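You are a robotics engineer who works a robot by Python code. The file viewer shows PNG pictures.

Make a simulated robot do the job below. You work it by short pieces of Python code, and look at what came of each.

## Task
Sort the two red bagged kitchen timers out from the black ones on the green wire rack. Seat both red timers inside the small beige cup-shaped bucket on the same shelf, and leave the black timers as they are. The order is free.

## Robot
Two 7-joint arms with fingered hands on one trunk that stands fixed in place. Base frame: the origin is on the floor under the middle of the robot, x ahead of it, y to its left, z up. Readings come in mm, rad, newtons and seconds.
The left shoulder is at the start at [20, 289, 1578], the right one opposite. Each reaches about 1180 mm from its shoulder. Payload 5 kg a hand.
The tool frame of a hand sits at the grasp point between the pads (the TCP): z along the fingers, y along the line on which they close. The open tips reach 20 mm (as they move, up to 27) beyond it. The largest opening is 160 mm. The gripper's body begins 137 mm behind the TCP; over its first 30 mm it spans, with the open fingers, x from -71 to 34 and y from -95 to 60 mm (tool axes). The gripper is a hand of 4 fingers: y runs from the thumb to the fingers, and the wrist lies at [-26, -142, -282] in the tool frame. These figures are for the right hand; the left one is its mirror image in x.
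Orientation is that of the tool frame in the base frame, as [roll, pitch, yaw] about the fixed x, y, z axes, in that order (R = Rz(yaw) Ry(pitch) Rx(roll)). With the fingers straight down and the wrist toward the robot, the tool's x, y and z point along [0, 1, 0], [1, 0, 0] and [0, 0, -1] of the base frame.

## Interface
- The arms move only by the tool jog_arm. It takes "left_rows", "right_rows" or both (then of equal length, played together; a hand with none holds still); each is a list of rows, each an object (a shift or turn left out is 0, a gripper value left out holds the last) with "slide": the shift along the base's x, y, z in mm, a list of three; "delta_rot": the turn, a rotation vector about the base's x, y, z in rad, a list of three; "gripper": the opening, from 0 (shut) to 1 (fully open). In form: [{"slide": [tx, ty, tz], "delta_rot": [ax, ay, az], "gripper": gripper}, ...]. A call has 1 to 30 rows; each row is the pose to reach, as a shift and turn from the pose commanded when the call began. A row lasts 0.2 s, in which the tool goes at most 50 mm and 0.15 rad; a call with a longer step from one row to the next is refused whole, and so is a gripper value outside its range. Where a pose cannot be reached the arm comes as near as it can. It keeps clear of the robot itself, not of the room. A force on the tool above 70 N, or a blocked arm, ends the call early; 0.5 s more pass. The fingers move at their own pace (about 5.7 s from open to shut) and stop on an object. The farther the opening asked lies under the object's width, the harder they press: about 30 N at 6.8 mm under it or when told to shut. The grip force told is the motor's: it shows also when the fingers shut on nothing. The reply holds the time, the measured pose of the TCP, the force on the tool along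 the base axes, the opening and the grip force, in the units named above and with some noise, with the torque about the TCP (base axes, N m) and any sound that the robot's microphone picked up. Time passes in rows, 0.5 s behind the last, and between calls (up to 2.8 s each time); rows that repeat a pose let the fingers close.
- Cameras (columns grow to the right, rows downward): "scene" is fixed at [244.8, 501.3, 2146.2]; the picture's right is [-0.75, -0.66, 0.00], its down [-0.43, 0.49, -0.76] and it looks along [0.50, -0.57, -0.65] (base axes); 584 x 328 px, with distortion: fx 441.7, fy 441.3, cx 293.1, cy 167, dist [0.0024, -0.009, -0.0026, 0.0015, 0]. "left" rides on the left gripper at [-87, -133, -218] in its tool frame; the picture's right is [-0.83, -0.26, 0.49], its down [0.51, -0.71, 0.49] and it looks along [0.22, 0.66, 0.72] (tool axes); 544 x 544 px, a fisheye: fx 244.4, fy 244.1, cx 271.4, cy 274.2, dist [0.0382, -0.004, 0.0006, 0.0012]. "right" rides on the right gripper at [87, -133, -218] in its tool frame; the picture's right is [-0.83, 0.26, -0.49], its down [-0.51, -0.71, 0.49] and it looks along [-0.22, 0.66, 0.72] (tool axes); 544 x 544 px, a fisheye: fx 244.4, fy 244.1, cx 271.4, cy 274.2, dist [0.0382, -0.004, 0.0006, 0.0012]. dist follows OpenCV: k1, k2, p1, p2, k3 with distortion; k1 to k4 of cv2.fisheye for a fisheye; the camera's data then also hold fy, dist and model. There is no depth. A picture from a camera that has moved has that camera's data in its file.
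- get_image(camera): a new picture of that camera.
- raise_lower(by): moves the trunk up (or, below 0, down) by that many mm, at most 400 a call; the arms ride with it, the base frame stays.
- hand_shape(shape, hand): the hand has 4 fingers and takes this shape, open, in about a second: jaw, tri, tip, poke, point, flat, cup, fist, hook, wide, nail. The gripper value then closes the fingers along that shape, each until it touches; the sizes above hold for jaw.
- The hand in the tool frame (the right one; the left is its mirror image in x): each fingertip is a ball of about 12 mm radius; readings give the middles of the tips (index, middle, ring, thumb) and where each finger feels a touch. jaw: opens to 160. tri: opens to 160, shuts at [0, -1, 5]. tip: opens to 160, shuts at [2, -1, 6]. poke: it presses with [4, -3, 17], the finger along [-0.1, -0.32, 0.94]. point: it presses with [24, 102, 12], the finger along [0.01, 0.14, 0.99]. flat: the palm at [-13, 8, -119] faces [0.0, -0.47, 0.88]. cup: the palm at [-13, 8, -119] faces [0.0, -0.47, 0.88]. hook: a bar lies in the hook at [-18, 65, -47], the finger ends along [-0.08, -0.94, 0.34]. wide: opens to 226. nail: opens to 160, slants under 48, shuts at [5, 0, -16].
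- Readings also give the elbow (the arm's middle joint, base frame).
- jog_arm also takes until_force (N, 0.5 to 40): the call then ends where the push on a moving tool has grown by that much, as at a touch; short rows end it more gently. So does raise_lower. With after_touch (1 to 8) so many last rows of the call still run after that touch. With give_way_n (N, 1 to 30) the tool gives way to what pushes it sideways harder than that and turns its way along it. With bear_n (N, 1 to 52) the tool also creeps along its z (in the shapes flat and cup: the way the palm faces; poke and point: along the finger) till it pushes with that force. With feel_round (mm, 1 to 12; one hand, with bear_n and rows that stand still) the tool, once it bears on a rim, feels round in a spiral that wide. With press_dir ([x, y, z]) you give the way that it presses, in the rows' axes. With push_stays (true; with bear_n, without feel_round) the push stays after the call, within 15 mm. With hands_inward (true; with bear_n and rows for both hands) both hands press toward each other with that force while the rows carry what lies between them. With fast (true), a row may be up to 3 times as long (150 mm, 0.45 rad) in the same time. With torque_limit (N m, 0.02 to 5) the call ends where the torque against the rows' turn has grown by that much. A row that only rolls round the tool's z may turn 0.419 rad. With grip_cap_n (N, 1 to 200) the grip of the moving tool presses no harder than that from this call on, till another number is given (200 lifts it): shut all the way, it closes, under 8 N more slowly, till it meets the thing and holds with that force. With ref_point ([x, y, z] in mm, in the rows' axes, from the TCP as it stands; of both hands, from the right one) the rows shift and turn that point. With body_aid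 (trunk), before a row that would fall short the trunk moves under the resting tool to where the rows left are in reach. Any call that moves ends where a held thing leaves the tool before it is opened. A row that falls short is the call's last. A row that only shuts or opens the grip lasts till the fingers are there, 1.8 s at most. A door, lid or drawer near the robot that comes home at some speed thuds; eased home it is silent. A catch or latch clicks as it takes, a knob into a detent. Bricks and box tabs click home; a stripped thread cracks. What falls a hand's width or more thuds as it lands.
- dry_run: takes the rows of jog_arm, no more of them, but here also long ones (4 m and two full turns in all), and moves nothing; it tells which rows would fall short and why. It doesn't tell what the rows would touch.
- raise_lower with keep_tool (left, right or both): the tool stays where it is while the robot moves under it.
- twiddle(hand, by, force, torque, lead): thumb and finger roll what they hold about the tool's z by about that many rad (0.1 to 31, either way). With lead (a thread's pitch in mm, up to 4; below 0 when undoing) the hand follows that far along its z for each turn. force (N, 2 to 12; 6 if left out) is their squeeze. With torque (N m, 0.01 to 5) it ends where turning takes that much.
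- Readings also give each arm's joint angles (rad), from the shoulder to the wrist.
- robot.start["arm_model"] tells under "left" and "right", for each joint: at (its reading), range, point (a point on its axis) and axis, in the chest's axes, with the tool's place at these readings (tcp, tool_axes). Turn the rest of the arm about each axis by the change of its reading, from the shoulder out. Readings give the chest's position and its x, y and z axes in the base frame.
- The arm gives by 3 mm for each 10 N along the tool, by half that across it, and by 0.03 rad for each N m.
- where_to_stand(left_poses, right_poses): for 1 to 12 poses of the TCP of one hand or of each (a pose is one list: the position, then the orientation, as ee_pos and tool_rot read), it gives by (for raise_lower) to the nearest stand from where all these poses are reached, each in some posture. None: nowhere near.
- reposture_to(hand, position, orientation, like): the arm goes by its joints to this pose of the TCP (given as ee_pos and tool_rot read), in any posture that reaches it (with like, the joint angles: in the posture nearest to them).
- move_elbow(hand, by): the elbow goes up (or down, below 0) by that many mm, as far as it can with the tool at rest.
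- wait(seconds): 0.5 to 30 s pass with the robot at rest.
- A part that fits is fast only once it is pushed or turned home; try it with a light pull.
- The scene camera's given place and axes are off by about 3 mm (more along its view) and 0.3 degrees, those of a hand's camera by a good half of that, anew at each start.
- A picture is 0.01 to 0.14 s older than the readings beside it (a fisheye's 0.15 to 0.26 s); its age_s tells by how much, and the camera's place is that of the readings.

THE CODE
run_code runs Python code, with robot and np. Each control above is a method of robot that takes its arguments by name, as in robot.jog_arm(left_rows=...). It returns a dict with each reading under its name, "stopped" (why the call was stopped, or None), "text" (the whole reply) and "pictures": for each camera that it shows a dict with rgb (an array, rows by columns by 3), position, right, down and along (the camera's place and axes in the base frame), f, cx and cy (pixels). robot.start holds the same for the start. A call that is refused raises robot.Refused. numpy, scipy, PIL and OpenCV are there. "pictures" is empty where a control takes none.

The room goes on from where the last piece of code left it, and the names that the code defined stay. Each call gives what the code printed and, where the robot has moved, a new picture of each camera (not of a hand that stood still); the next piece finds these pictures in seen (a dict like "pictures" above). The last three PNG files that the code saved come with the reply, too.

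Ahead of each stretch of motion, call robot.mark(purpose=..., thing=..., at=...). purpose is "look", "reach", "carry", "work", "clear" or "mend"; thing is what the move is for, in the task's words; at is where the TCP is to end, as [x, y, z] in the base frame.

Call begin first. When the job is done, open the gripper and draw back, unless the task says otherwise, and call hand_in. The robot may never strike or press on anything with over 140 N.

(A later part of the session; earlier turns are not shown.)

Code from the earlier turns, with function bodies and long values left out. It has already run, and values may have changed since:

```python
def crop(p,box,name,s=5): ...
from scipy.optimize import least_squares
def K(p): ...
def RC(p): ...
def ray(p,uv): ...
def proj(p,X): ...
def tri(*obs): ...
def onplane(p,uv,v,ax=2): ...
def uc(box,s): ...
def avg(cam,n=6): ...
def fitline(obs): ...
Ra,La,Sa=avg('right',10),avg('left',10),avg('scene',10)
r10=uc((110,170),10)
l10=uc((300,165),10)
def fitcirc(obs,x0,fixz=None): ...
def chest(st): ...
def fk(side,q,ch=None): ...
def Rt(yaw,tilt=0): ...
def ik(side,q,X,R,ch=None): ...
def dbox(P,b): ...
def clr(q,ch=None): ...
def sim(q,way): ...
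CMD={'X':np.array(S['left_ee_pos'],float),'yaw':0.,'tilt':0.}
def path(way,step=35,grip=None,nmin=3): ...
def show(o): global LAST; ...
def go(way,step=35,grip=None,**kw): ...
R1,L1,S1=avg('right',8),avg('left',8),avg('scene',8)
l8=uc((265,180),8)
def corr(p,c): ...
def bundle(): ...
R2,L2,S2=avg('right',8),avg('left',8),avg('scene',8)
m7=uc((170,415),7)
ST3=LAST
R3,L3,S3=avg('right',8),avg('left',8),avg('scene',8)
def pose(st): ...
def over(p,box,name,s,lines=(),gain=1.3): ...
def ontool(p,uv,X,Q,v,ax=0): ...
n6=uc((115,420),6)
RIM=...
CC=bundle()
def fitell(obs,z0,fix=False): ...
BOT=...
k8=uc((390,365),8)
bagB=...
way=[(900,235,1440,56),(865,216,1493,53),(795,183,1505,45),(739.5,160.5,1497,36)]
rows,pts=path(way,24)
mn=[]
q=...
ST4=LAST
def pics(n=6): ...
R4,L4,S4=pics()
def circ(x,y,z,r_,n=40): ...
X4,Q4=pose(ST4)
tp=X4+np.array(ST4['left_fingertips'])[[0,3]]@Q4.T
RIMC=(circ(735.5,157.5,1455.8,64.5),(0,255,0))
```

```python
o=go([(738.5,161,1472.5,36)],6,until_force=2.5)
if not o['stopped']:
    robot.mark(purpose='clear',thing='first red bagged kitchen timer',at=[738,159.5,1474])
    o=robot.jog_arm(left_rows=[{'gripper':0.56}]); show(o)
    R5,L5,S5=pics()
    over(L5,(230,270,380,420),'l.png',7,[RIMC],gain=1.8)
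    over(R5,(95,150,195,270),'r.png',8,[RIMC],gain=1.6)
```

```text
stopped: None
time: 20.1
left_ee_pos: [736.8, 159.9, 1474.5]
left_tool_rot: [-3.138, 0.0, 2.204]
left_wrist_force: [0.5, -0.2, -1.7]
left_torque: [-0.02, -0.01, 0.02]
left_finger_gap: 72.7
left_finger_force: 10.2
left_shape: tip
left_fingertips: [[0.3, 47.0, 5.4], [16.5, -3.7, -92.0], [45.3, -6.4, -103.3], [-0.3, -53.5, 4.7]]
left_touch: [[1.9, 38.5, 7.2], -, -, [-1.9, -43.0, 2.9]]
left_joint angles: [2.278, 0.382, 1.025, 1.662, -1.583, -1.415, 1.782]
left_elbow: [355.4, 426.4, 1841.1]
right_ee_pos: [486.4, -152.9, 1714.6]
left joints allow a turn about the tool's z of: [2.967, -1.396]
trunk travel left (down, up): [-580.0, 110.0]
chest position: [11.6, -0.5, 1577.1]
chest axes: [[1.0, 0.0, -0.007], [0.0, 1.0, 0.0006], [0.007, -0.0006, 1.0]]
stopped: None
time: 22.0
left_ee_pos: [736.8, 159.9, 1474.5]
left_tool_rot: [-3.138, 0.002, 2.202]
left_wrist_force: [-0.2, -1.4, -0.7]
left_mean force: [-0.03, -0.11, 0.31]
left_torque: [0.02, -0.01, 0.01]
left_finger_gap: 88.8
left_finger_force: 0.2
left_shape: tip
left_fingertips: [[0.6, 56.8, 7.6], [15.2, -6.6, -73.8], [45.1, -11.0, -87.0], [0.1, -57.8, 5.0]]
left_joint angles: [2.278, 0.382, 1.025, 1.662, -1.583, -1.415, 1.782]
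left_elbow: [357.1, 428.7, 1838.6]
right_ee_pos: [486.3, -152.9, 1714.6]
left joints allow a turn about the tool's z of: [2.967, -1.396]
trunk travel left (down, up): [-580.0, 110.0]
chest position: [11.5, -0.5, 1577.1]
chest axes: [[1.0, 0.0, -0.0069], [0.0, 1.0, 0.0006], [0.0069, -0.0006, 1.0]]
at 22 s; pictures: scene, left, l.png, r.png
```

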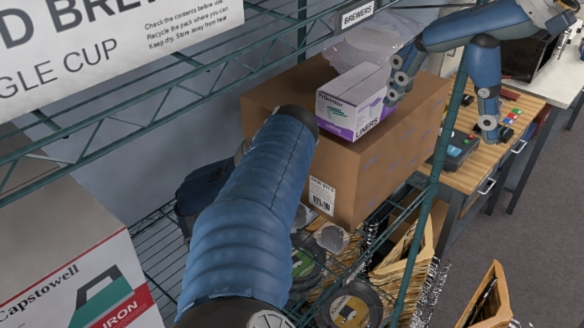

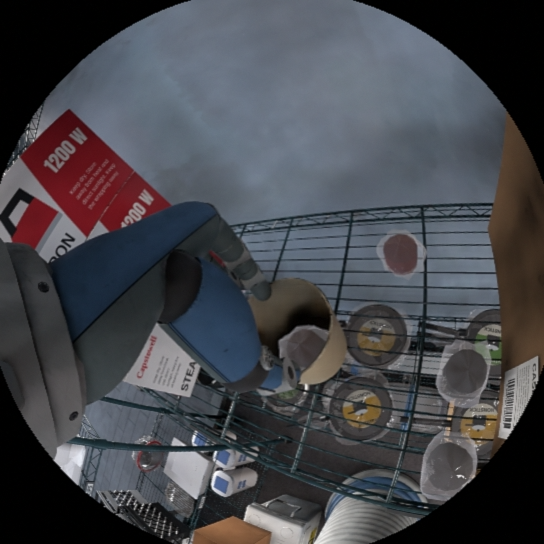

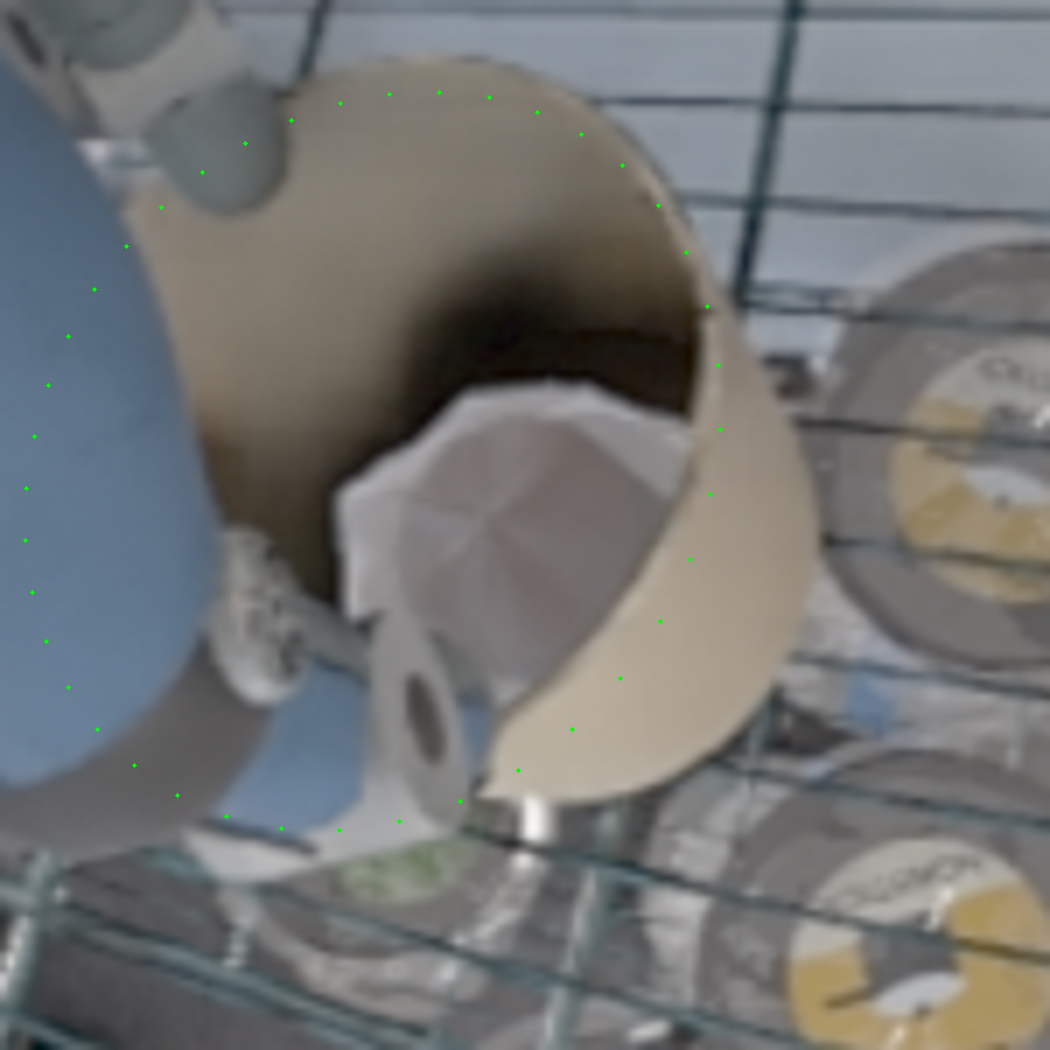

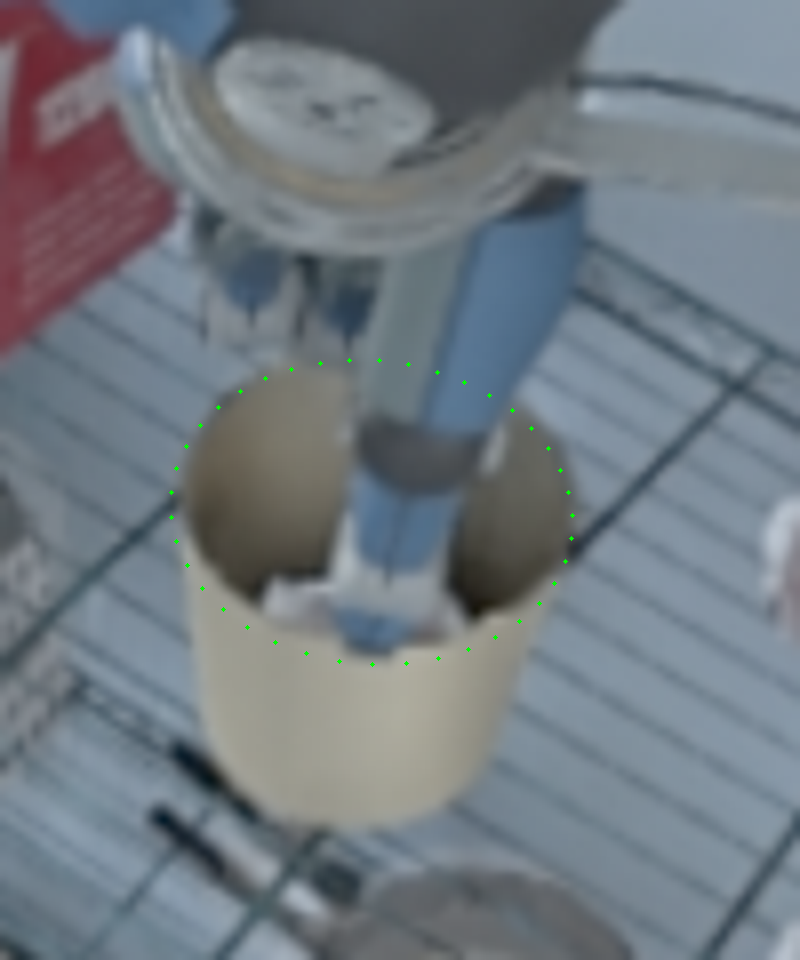

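```python
ST5=LAST
way=[(745,156,1503,34),(805,108,1507,8),(868,60,1490,-14),(899,39,1440,-19),(901,38,1374,-19)]
rows,pts=path(way,22)
for i,rw in enumerate(rows):
    if i>=3: rw['gripper']=0.66
q=np.array(ST5['left_joint angles']);CH=chest(ST5); mn=[]
for p in pts:
    q=ik('left',q,p[:3]+[-8,-2,4],Rt(p[3])); c=clr(q); mn.append((c[4]['iron'],c[4]['upper'],c[6]))
    th=p[:3]+Rt(p[3])@[0,-72,5]; print(p.round(),mn[-1],'thumb r,z',round(np.hypot(th[0]-744,th[1]-160)),round(th[2]))
assert np.min(mn)>72
print(robot.dry_run(left_rows=rows)['text'])
robot.mark(purpose='reach',thing='second red bagged kitchen timer',at=[899,37,1375])
o=robot.jog_arm(left_rows=rows); CMD.update(X=pts[-1,:3].copy(),yaw=pts[-1,3]); show(o)
print(clr(o['left_joint angles'],chest(o)))
```

```text
[ 740.  160. 1481.   36.    0.] (143, 106, 100) thumb r,z 75 1476
[ 743.  158. 1498.   35.    0.] (146, 96, 100) thumb r,z 74 1493
[ 748.  154. 1504.   33.    0.] (146, 92, 99) thumb r,z 72 1499
[ 755.  148. 1505.   30.    0.] (143, 92, 97) thumb r,z 70 1500
[ 762.  142. 1506.   27.    0.] (139, 92, 96) thumb r,z 68 1501
[ 770.  136. 1506.   23.    0.] (134, 93, 95) thumb r,z 66 1501
[ 779.  129. 1507.   19.    0.] (128, 94, 95) thumb r,z 64 1502
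[ 788.  121. 1507.   15.    0.] (122, 95, 95) thumb r,z 63 1502
[ 798.  114. 1507.   11.    0.] (116, 97, 95) thumb r,z 62 1502
[ 807.  107. 1507.    7.    0.] (110, 99, 95) thumb r,z 63 1502
[ 816.   99. 1506.    3.    0.] (103, 103, 96) thumb r,z 65 1501
[ 826.   91. 1505.   -1.    0.] (96, 107, 97) thumb r,z 69 1500
[ 837.   83. 1502.   -4.    0.] (90, 113, 98) thumb r,z 74 1497
[ 847.   75. 1499.   -8.    0.] (84, 120, 98) thumb r,z 81 1494
[ 858.   67. 1495.  -11.    0.] (80, 128, 98) thumb r,z 89 1490
[ 868.   60. 1490.  -14.    0.] (77, 136, 96) thumb r,z 99 1485
[ 881.   51. 1478.  -16.    0.] (77, 148, 93) thumb r,z 112 1473
[ 893.   43. 1459.  -18.    0.] (78, 166, 90) thumb r,z 125 1454
[ 899.   39. 1438.  -19.    0.] (79, 181, 88) thumb r,z 131 1433
[ 900.   38. 1418.  -19.    0.] (78, 193, 88) thumb r,z 132 1413
[ 901.   38. 1397.  -19.    0.] (77, 206, 87) thumb r,z 133 1392
[ 901.   38. 1382.  -19.    0.] (76, 215, 87) thumb r,z 133 1377
[ 901.   38. 1374.  -19.    0.] (76, 220, 87) thumb r,z 133 1369
every row is in reach
left fingertips at the last pose, as now bent (base frame): [[953.0, 18.0, 1368.0], [900.0, 53.0, 1449.0], [903.0, 83.0, 1462.0], [844.0, 55.0, 1370.0]]
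stopped: None
time: 27.3
left_ee_pos: [899.3, 36.3, 1376.8]
left_tool_rot: [3.141, 0.001, 1.239]
left_wrist_force: [0.0, 0.5, 0.2]
left_torque: [-0.01, 0.03, -0.02]
left_finger_gap: 105.6
left_finger_force: 0.0
left_shape: tip
left_fingertips: [[-1.0, 64.5, 7.2], [16.5, -5.3, -72.8], [45.1, -11.0, -87.0], [-0.1, -66.2, 5.0]]
left_joint angles: [1.873, 0.265, 1.208, 1.115, -1.529, -0.883, 0.585]
left_elbow: [444.4, 373.9, 1696.1]
right_ee_pos: [483.6, -154.5, 1715.9]
left joints allow a turn about the tool's z of: [0.873, -1.222]
trunk travel left (down, up): [-580.0, 110.0]
chest position: [11.4, -0.8, 1577.9]
chest axes: [[1.0, 0.0, -0.0077], [0.0, 1.0, 0.001], [0.0077, -0.001, 1.0]]
('elbow', array([ 448.,  372., 1698.]), 'wrist', array([ 764.,  107., 1663.]), {'iron': 76, 'upper': 216, 'carton': 205, 'liners': 196, 'shelf': 266}, 'cam', 87)
at 27 s; pictures: scene, left
```

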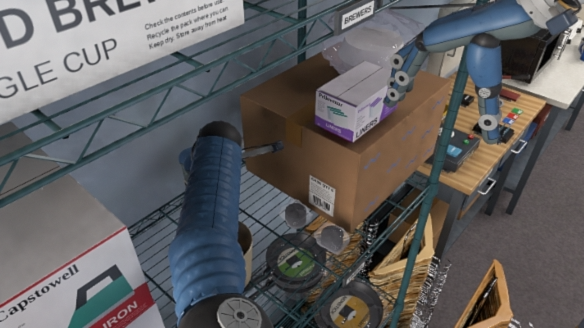

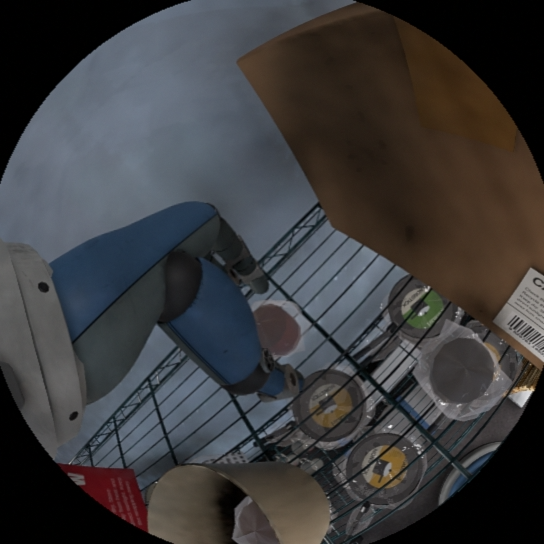

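```python
o=robot.jog_arm(left_rows=[{'gripper':0.0}],grip_cap_n=10); show(o); ST6=o
R6,L6,S6=pics()
over(L6,(135,440,345,544),'l2.png',6,[RIMC],gain=1.6)
over(L6,(220,260,340,410),'l.png',6,gain=1.5)
over(R6,(95,170,235,270),'r.png',8,[RIMC],gain=1.6)
```

```text
stopped: None
time: 30.0
left_ee_pos: [899.2, 35.4, 1375.1]
left_tool_rot: [3.141, 0.001, 1.239]
left_wrist_force: [-0.7, -0.6, 0.6]
left_mean force: [0.02, 0.06, -0.1]
left_torque: [-0.02, -0.01, 0.02]
left_finger_gap: 64.6
left_finger_force: 9.7
left_shape: tip
left_fingertips: [[0.0, 44.2, 5.8], [16.3, -3.2, -92.2], [45.3, -6.9, -102.2], [0.6, -51.4, 4.7]]
left_touch: [[2.6, 36.4, 3.0], -, -, [-1.5, -39.6, 4.6]]
left_joint angles: [1.873, 0.265, 1.208, 1.117, -1.529, -0.881, 0.585]
left_elbow: [444.4, 373.9, 1696.1]
right_ee_pos: [485.6, -153.9, 1714.7]
left joints allow a turn about the tool's z of: [0.873, -1.222]
trunk travel left (down, up): [-580.0, 110.0]
chest position: [11.8, -0.8, 1577.9]
chest axes: [[1.0, 0.0, -0.008], [0.0, 1.0, 0.001], [0.008, -0.001, 1.0]]
at 30 s; pictures: scene, left, l2.png, l.png, r.png
```

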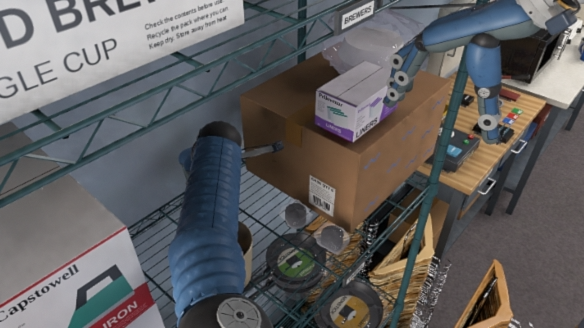

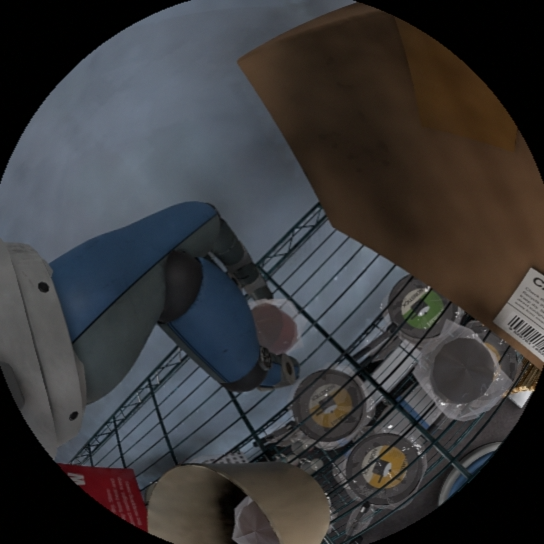

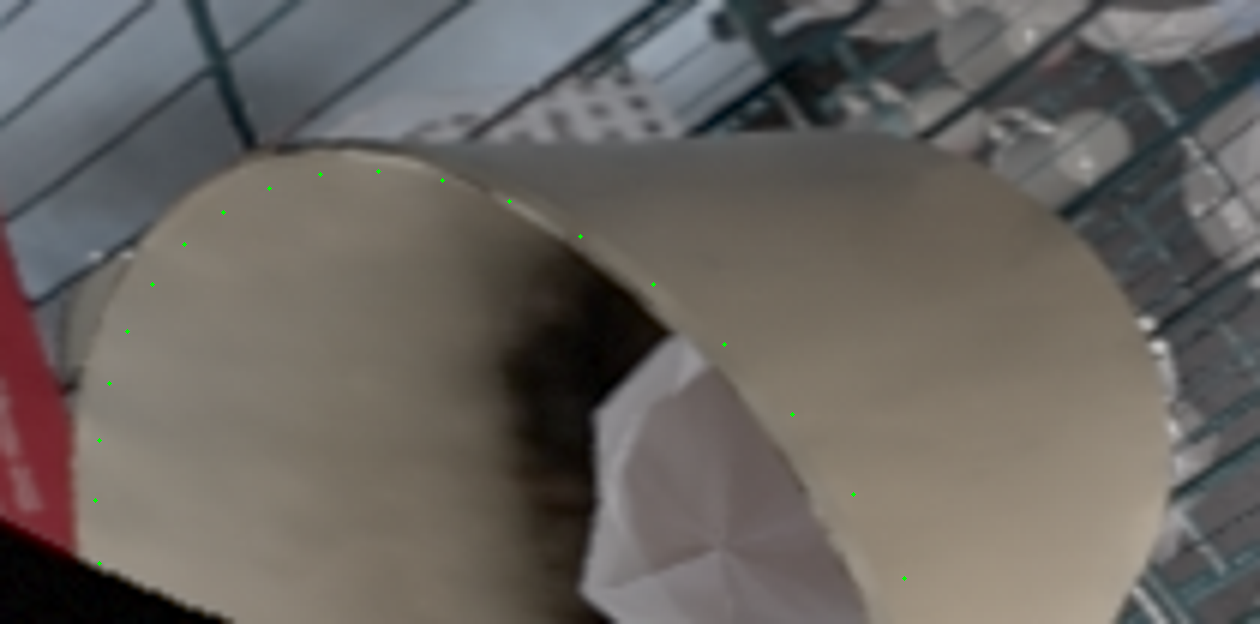

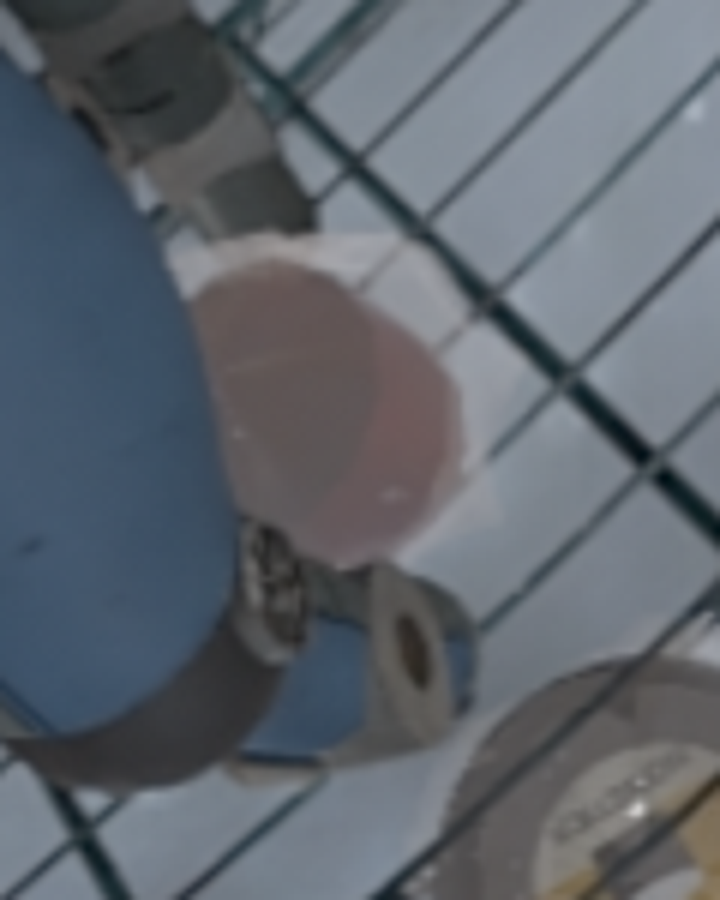

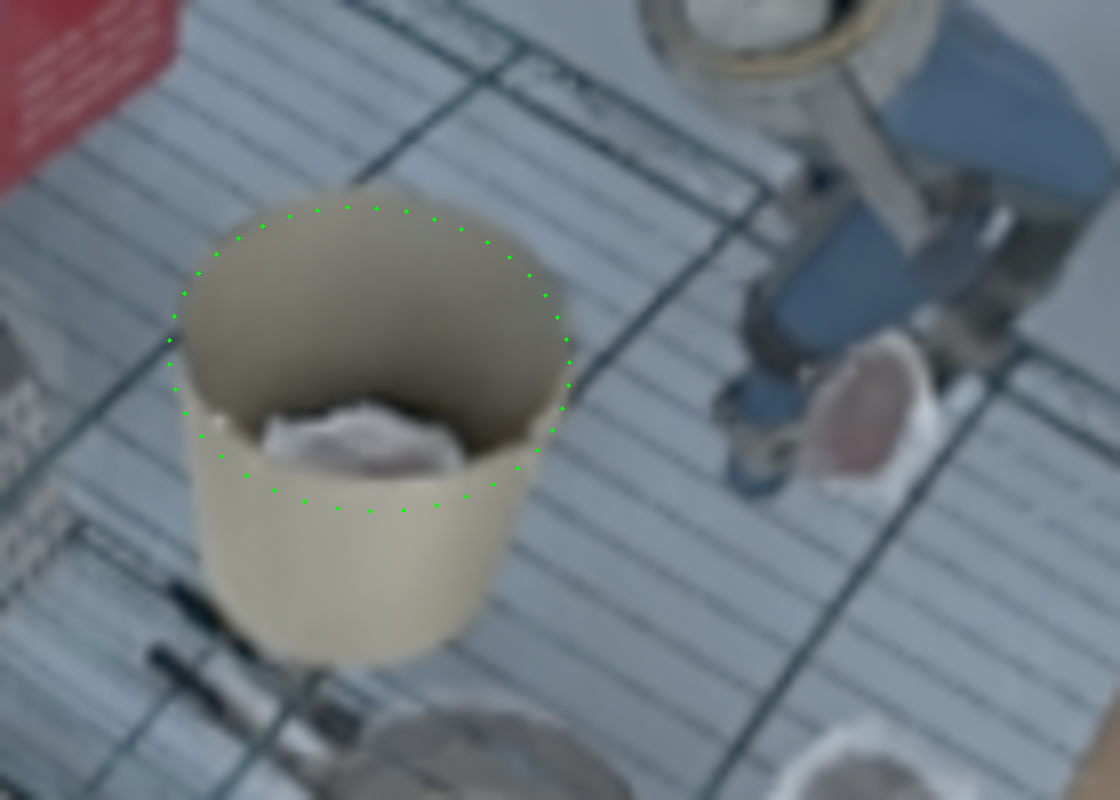

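```python
e6=uc((135,440),6); e8=uc((95,170),8); e7=uc((230,270),7)
ob=[(corr(L6,CC),e6(*a)) for a in [(76,520),(80,380),(135,250),(230,165),(340,140),(440,162),(560,232),(690,335),(800,465),(870,600)]]
ob+=[(corr(R6,CC),e8(*a)) for a in [(180,320),(215,240),(290,196),(380,186),(480,215),(555,280),(577,345),(545,430),(470,475),(380,488),(280,465),(205,405)]]
ob+=[(corr(L5,CC),e7(*a)) for a in [(125,205),(340,68),(450,55),(580,92),(680,205),(720,370),(690,510),(610,630),(500,740)]]
print(fitcirc(ob,[744,162,1456,64]))
print('apex A',tri((corr(L6,CC),e6(718,552)),(corr(L5,CC),e7(488,515))))
print('apex B on shelf',tri((corr(L3,CC),k8(480,560)),(corr(L6,CC),uc((220,260),6)(215,372))))
print('A verts',tri((corr(L6,CC),e6(582,590)),(corr(L5,CC),e7(338,495))),tri((corr(L6,CC),e6(595,412)),(corr(L5,CC),e7(460,395))),tri((corr(L6,CC),e6(672,336)),(corr(L5,CC),e7(565,380))))
```

```text
(array([ 741.306,  158.811, 1458.73 ,   64.174]), array([-3.234, -2.37 , -2.256, -1.217, -0.295, -0.377, -1.186, -0.327,  0.393,  0.262, -0.134,  1.868,  2.484,  2.346,  0.973,  0.359,  0.149,  0.146, -0.708,
       -0.804, -0.586, -0.481,  0.617, -0.069,  0.445,  1.196,  0.651,  1.157,  0.782, -0.748,  0.965]))
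apex A (array([ 734.6,  148.6, 1411.8]), [1.2, 0.7])
apex B on shelf (array([ 898. ,   39. , 1399.2]), [2.9, 2.0])
A verts (array([ 736.8,  192.2, 1393. ]), [0.9, 0.6]) (array([ 762.1,  171.8, 1391.6]), [0.9, 0.6]) (array([ 766.3,  147.2, 1396.7]), [1.2, 0.8])
at 30 s; pictures: none, as the robot has not moved
```

```python
way=[(897,41,1440,-18),(866,64,1493,-14),(800,116,1505,-4),(746,160,1496,4)]
rows,pts=path(way,24)
q=np.array(ST6['left_joint angles']);CH=chest(ST6); mn=[]
for p in pts:
    q=ik('left',q,p[:3]+[-8,-2,4],Rt(p[3])); c=clr(q); th=p[:3]+Rt(p[3])@[0,-65,5]
    mn.append((c[4]['iron'],c[4]['upper'],c[6])); print(p.round(),mn[-1],round(np.hypot(th[0]-742,th[1]-159)),round(th[2]))
assert np.min(mn)>70
robot.mark(purpose='carry',thing='second red bagged kitchen timer into the beige bucket',at=[744.5,159,1473])
o=go(way,24)
if not o['stopped'] and o['left_finger_gap']>55:
    o=go([(746,160,1471.5,4)],6,until_force=2.5); ST7=o
R7,L7,S7=pics()
RIMC=(circ(742,159,1456,64.5),(0,255,0))
over(L7,(220,260,380,420),'l.png',6,[RIMC],gain=1.6)
over(R7,(95,150,195,270),'r.png',8,[RIMC],gain=1.6)
```

```text
[ 901.   38. 1383.  -19.    0.] (76, 214, 87) 140 1378
[ 900.   38. 1399.  -19.    0.] (77, 203, 87) 139 1394
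[ 899.   40. 1423.  -18.    0.] (78, 188, 87) 137 1418
[ 896.   42. 1445.  -18.    0.] (79, 174, 88) 134 1440
[ 887.   48. 1469.  -17.    0.] (77, 156, 91) 124 1464
[ 873.   58. 1488.  -15.    0.] (76, 138, 97) 108 1483
[ 859.   70. 1496.  -13.    0.] (76, 128, 104) 92 1491
[ 841.   84. 1501.  -10.    0.] (78, 119, 112) 73 1496
[ 821.   99. 1504.   -7.    0.] (83, 112, 120) 53 1499
[ 801.  115. 1505.   -4.    0.] (89, 108, 128) 40 1500
[ 783.  130. 1504.   -1.    0.] (95, 107, 136) 37 1499
[ 764.  145. 1501.    1.    0.] (101, 109, 144) 45 1496
[ 752.  155. 1498.    3.    0.] (106, 112, 150) 55 1493
[ 746.  160. 1496.    4.    0.] (108, 114, 153) 61 1491
stopped: None
time: 34.3
left_ee_pos: [745.3, 157.8, 1496.7]
left_tool_rot: [-3.136, -0.003, 1.641]
left_wrist_force: [0.2, 0.3, -0.6]
left_torque: [0.0, 0.02, 0.03]
left_finger_gap: 60.1
left_finger_force: 10.1
left_shape: tip
left_fingertips: [[-0.7, 42.3, 7.1], [16.3, -3.2, -92.2], [45.3, -6.9, -102.2], [0.3, -50.0, 4.8]]
left_touch: [[1.8, 33.3, 3.3], -, -, [-0.1, -39.5, 4.1]]
left_joint angles: [2.25, 0.564, 1.115, 1.714, -1.627, -1.173, 1.213]
left_elbow: [337.8, 502.9, 1814.2]
right_ee_pos: [484.8, -153.8, 1715.1]
left joints allow a turn about the tool's z of: [2.269, -1.92]
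trunk travel left (down, up): [-580.0, 110.0]
chest position: [10.3, 0.5, 1577.5]
chest axes: [[1.0, 0.0, -0.007], [0.0, 1.0, 0.0002], [0.007, -0.0002, 1.0]]
stopped: None
time: 36.1
left_ee_pos: [744.3, 159.3, 1472.9]
left_tool_rot: [-3.138, -0.003, 1.641]
left_wrist_force: [0.3, 0.2, -1.7]
left_torque: [-0.03, -0.03, 0.02]
left_finger_gap: 60.3
left_finger_force: 10.4
left_shape: tip
left_fingertips: [[0.1, 42.9, 6.0], [16.3, -3.2, -92.2], [45.3, -6.9, -102.2], [0.3, -50.0, 4.8]]
left_touch: [[1.6, 33.1, 4.8], -, -, [0.0, -39.5, 4.1]]
left_joint angles: [2.236, 0.567, 1.089, 1.74, -1.658, -1.143, 1.25]
left_elbow: [338.7, 503.4, 1807.9]
right_ee_pos: [484.7, -153.6, 1715.1]
left joints allow a turn about the tool's z of: [2.269, -1.92]
trunk travel left (down, up): [-580.0, 110.0]
chest position: [10.3, 0.6, 1577.5]
chest axes: [[1.0, 0.0, -0.0069], [0.0, 1.0, 0.0001], [0.0069, -0.0001, 1.0]]
at 36 s; pictures: scene, left, l.png, r.png
```

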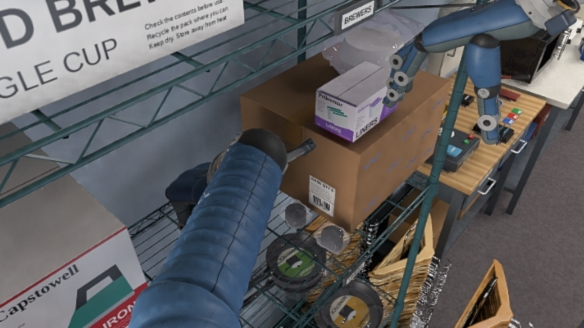

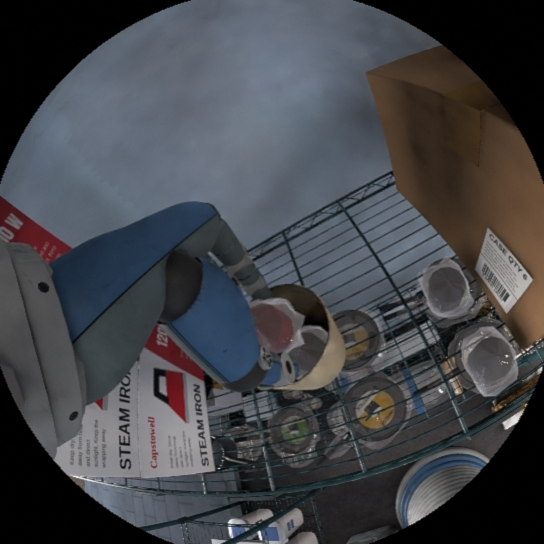

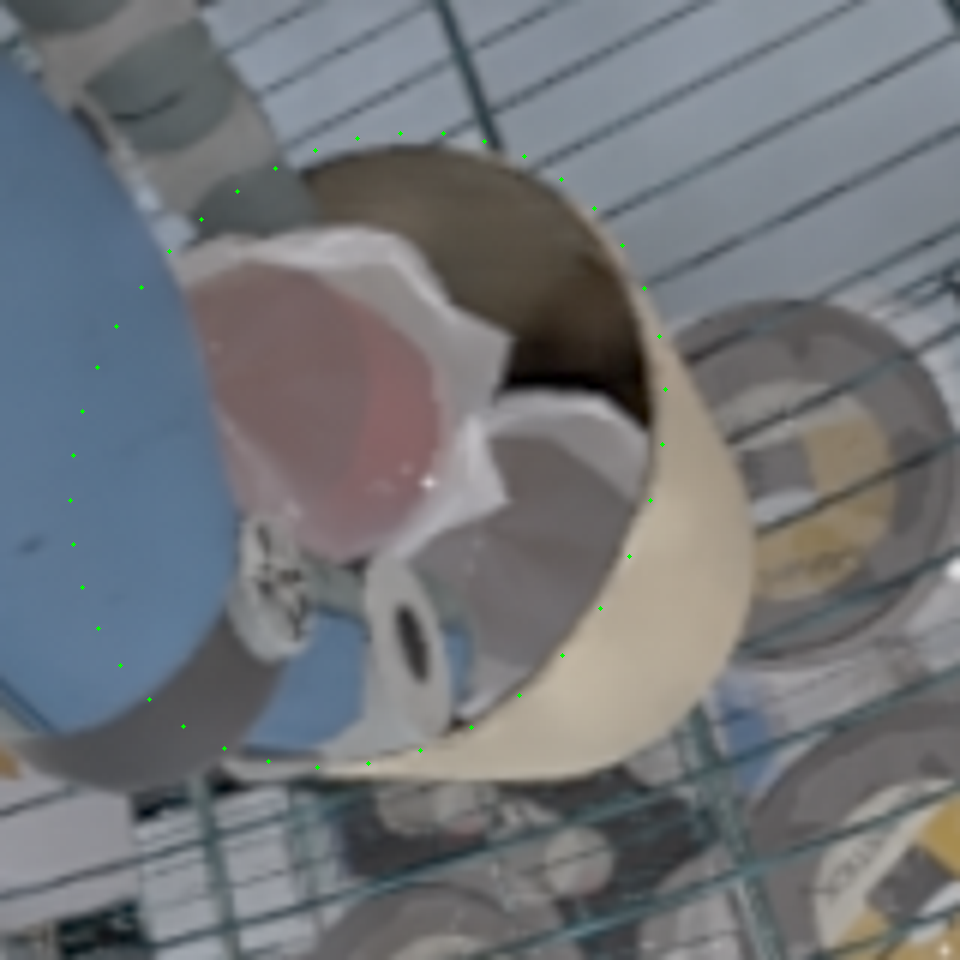

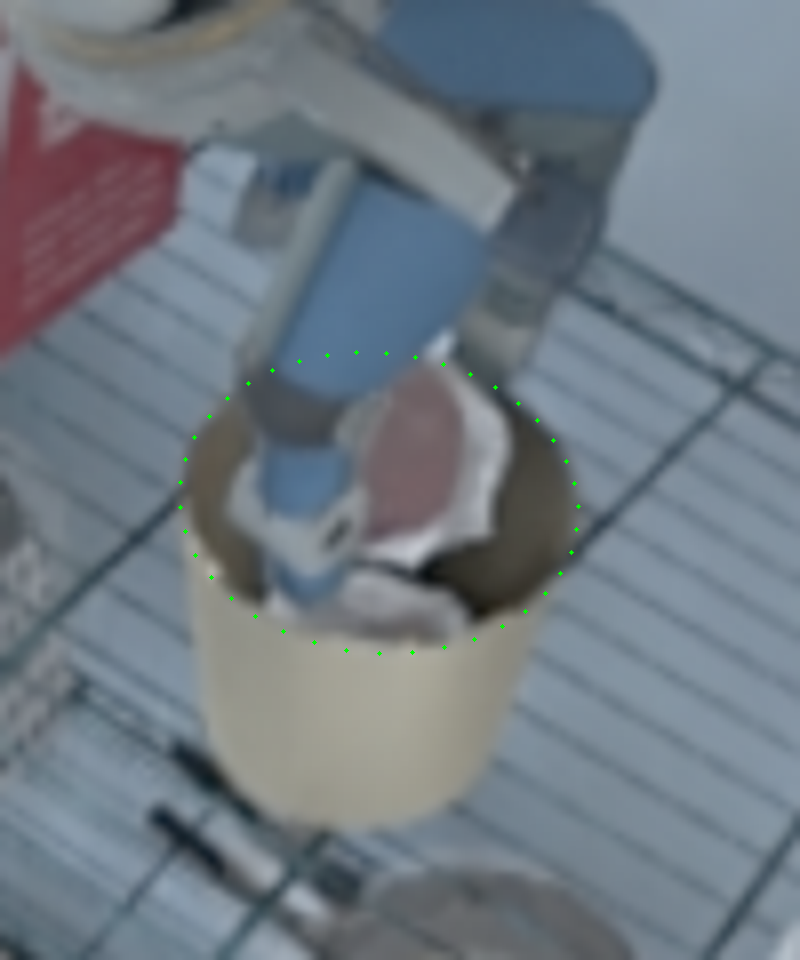

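```python
robot.mark(purpose='clear',thing='second red bagged kitchen timer',at=[744.5,159,1473])
o=robot.jog_arm(left_rows=[{'gripper':0.5}]); show(o); ST8=o
R8,L8,S8=pics()
over(L8,(220,260,380,420),'l.png',6,[RIMC],gain=1.5)
over(R8,(95,150,195,270),'r.png',8,[RIMC],gain=1.5)
```

```text
stopped: None
time: 37.7
left_ee_pos: [744.3, 159.2, 1472.9]
left_tool_rot: [-3.136, -0.001, 1.641]
left_wrist_force: [-1.6, -1.1, 1.6]
left_mean force: [-0.01, 0.15, 0.46]
left_torque: [0.02, -0.01, -0.01]
left_finger_gap: 79.4
left_finger_force: 0.0
left_shape: tip
left_fingertips: [[0.2, 50.7, 5.6], [16.0, -4.6, -74.4], [45.3, -11.1, -87.4], [0.2, -54.3, 5.2]]
left_touch: [[-4.9, 57.2, 18.0], -, -, [-5.9, -63.5, 18.6]]
left_joint angles: [2.236, 0.565, 1.089, 1.738, -1.656, -1.143, 1.25]
left_elbow: [338.7, 503.4, 1807.9]
right_ee_pos: [484.5, -153.7, 1715.2]
left joints allow a turn about the tool's z of: [2.269, -1.92]
trunk travel left (down, up): [-580.0, 110.0]
chest position: [11.0, -0.8, 1577.0]
chest axes: [[1.0, 0.0, -0.0066], [0.0, 1.0, 0.0002], [0.0066, -0.0002, 1.0]]
at 38 s; pictures: scene, left, l.png, r.png
```

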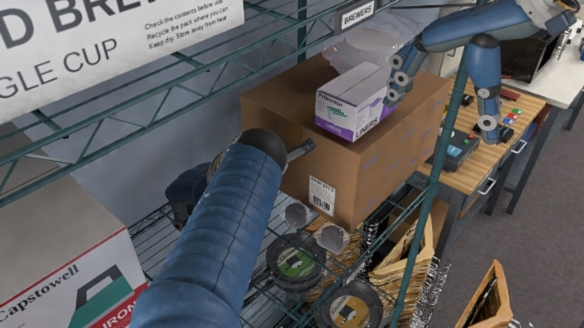

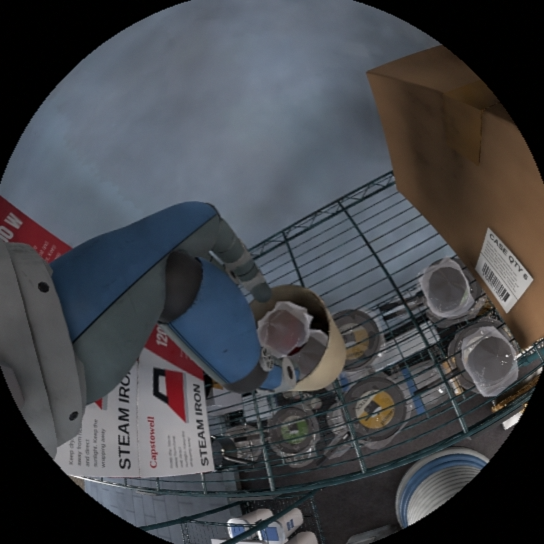

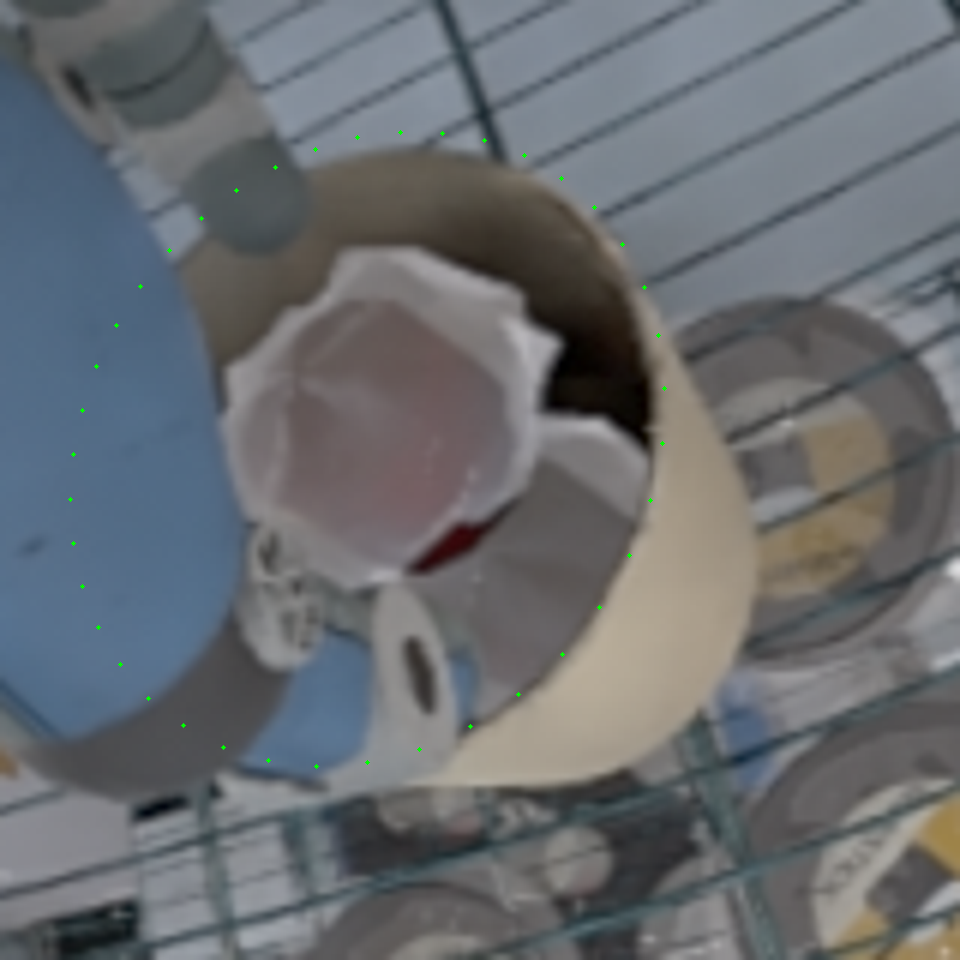

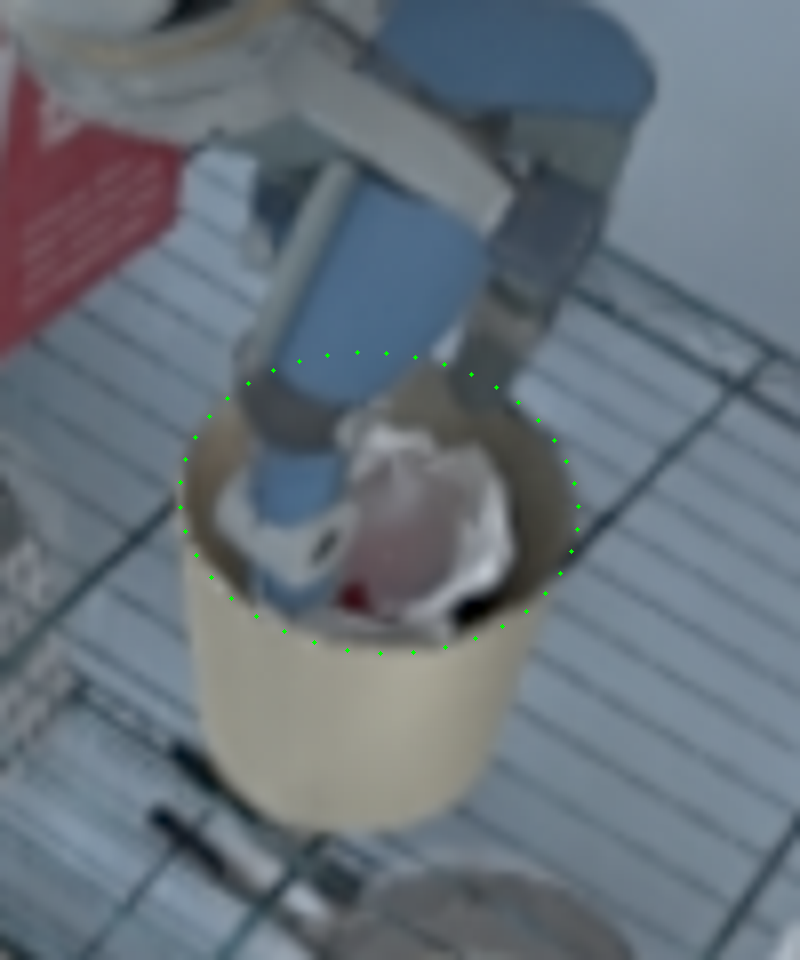

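```python
g6=uc((220,260),6); g8=uc((95,150),8)
cl,cr=corr(L8,CC),corr(R8,CC)
print('centre',tri((cl,g6(382,435)),(cr,g8(395,540))))
print('apex',tri((cl,g6(297,378)),(cr,g8(397,465))))
print('held centre before',tri((corr(L7,CC),g6(305,405)),(corr(R7,CC),g8(398,455))))
print('verts',tri((cl,g6(345,252)),(cr,g8(430,432))),tri((cl,g6(425,252)),(cr,g8(488,450))),tri((cl,g6(228,372)),(cr,g8(375,425))))
over(L8,(235,275,345,400),'l.png',9,gain=1.2)
over(R8,(110,185,175,245),'r.png',14,gain=1.2)
```

```text
centre (array([ 752.6,  159.9, 1425.5]), [1.9, 0.9])
apex (array([ 758.6,  165.7, 1451.9]), [0.9, 0.4])
held centre before (array([ 732.1,  150.1, 1487.9]), [0.7, 0.3])
verts (array([ 761.5,  147.7, 1475. ]), [6.6, 2.9]) (array([ 733.5,  117.8, 1510.3]), [2.5, 1.0]) (array([ 763.1,  178.4, 1457.9]), [0.4, 0.2])
at 38 s; pictures: l.png, r.png
```

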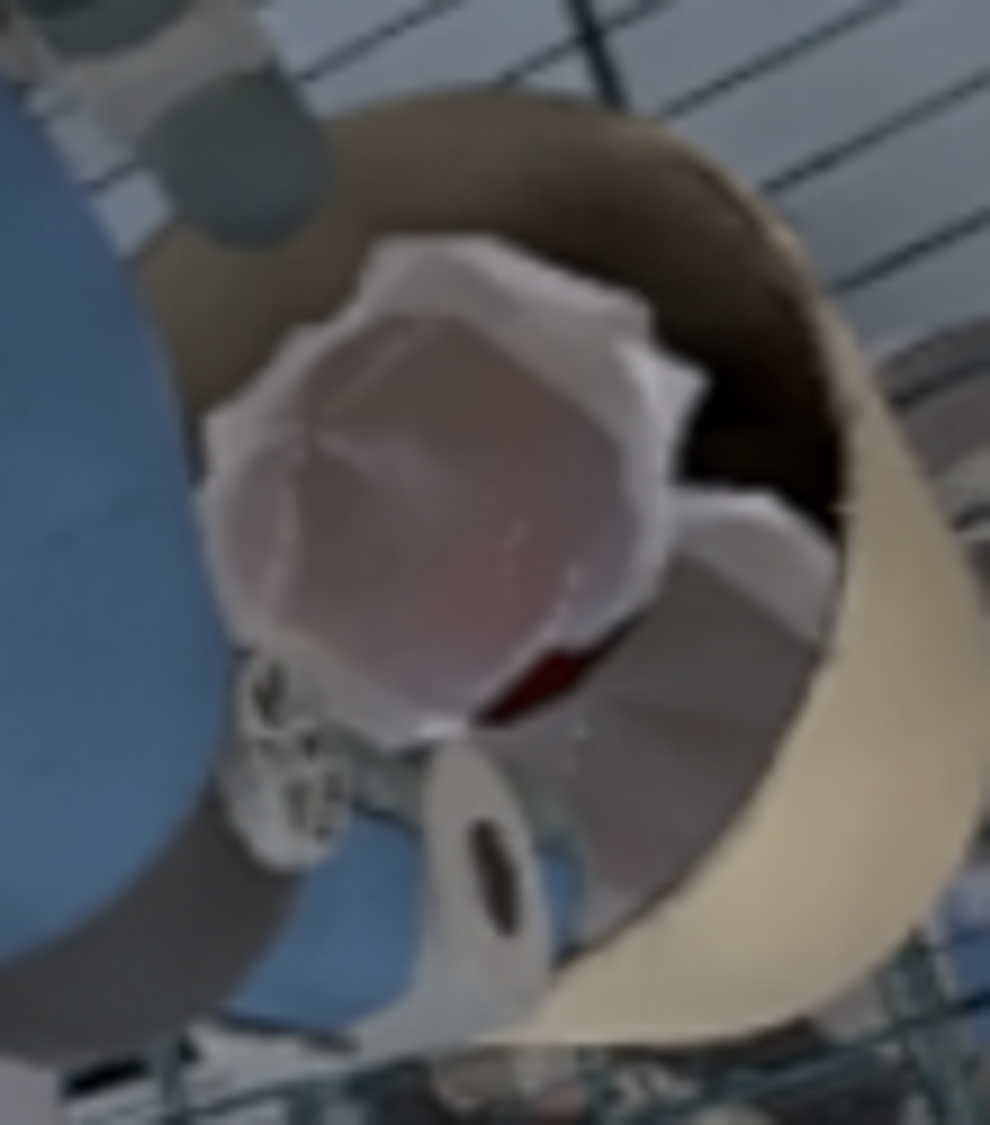

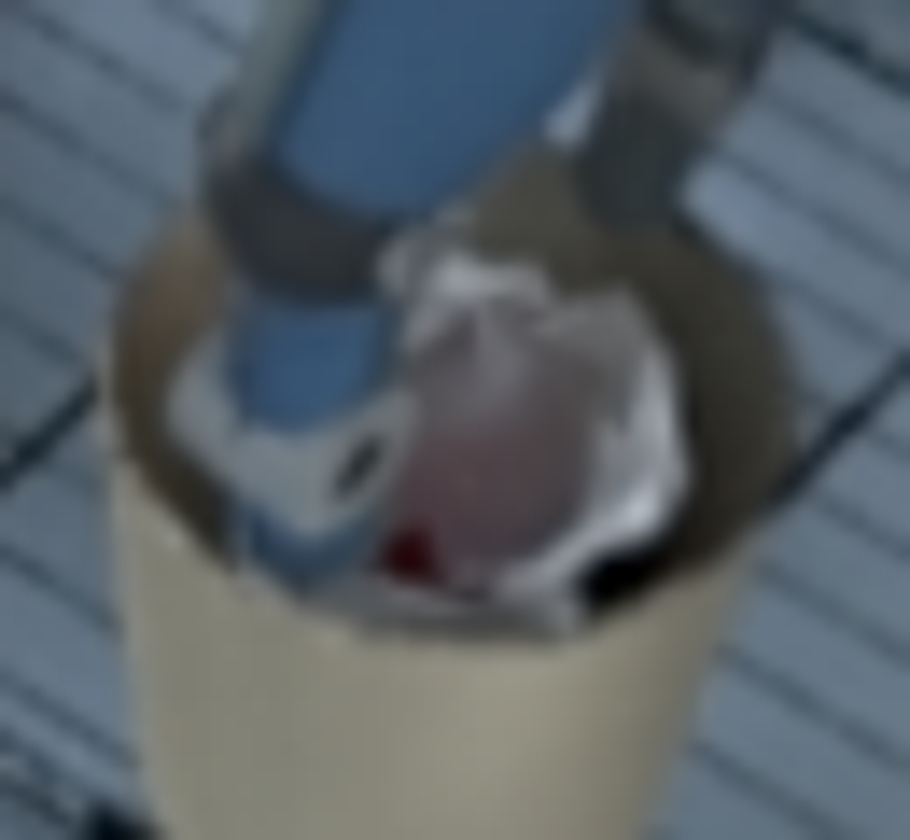

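```python
way=[(742,160,1505,4),(690,162,1523,4),(490,172,1555,4)]
rows,pts=path(way,28)
for i,rw in enumerate(rows):
    if i>=2: rw['gripper']=1.0
q=np.array(ST8['left_joint angles']);CH=chest(ST8); mn=[]
for p in pts:
    q=ik('left',q,p[:3]+[-8,-2,4],Rt(p[3])); c=clr(q); mn.append((c[4]['iron'],c[4]['upper'],c[6]))
print(pts[:3].round(),mn); assert np.min(mn)>72
robot.mark(purpose='clear',thing='beige bucket with both red timers',at=[490,172,1555])
o=robot.jog_arm(left_rows=rows); CMD.update(X=pts[-1,:3].copy(),yaw=pts[-1,3]); show(o)
R9,L9,S9=pics()
over(L9,(260,160,470,340),'l.png',5,[RIMC],gain=1.4)
over(R9,(90,150,270,350),'r.png',5,gain=1.0)
over(S9,(120,170,380,328),'s.png',5,[RIMC],gain=1.4)
```

```text
[[ 746.  160. 1482.    4.    0.]
 [ 743.  160. 1500.    4.    0.]
 [ 730.  160. 1513.    4.    0.]] [(107, 124, 152), (111, 111, 153), (121, 103, 157), (140, 100, 166), (157, 100, 163), (175, 101, 159), (194, 109, 159), (214, 123, 164), (234, 141, 174), (250, 160, 188), (267, 180, 205), (280, 193, 218), (286, 200, 225)]
stopped: None
time: 40.8
left_ee_pos: [487.9, 171.3, 1556.9]
left_tool_rot: [3.14, 0.001, 1.641]
left_wrist_force: [-0.3, -0.1, -0.3]
left_torque: [-0.02, -0.04, -0.01]
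left_finger_gap: 144.7
left_finger_force: 0.0
left_shape: tip
left_fingertips: [[-0.5, 90.8, 3.7], [16.0, -4.6, -74.4], [45.3, -11.1, -87.4], [0.0, -93.0, 2.7]]
left_joint angles: [2.576, 0.789, 1.227, 2.285, -1.443, -1.386, 1.496]
left_elbow: [209.4, 581.9, 1857.2]
right_ee_pos: [485.5, -151.8, 1715.1]
left joints allow a turn about the tool's z of: [4.014, -2.967]
trunk travel left (down, up): [-580.0, 110.0]
chest position: [8.7, 0.7, 1577.5]
chest axes: [[1.0, 0.0, -0.0052], [0.0, 1.0, -0.0001], [0.0052, 0.0001, 1.0]]
at 42 s; pictures: scene, left, l.png, r.png, s.png
```

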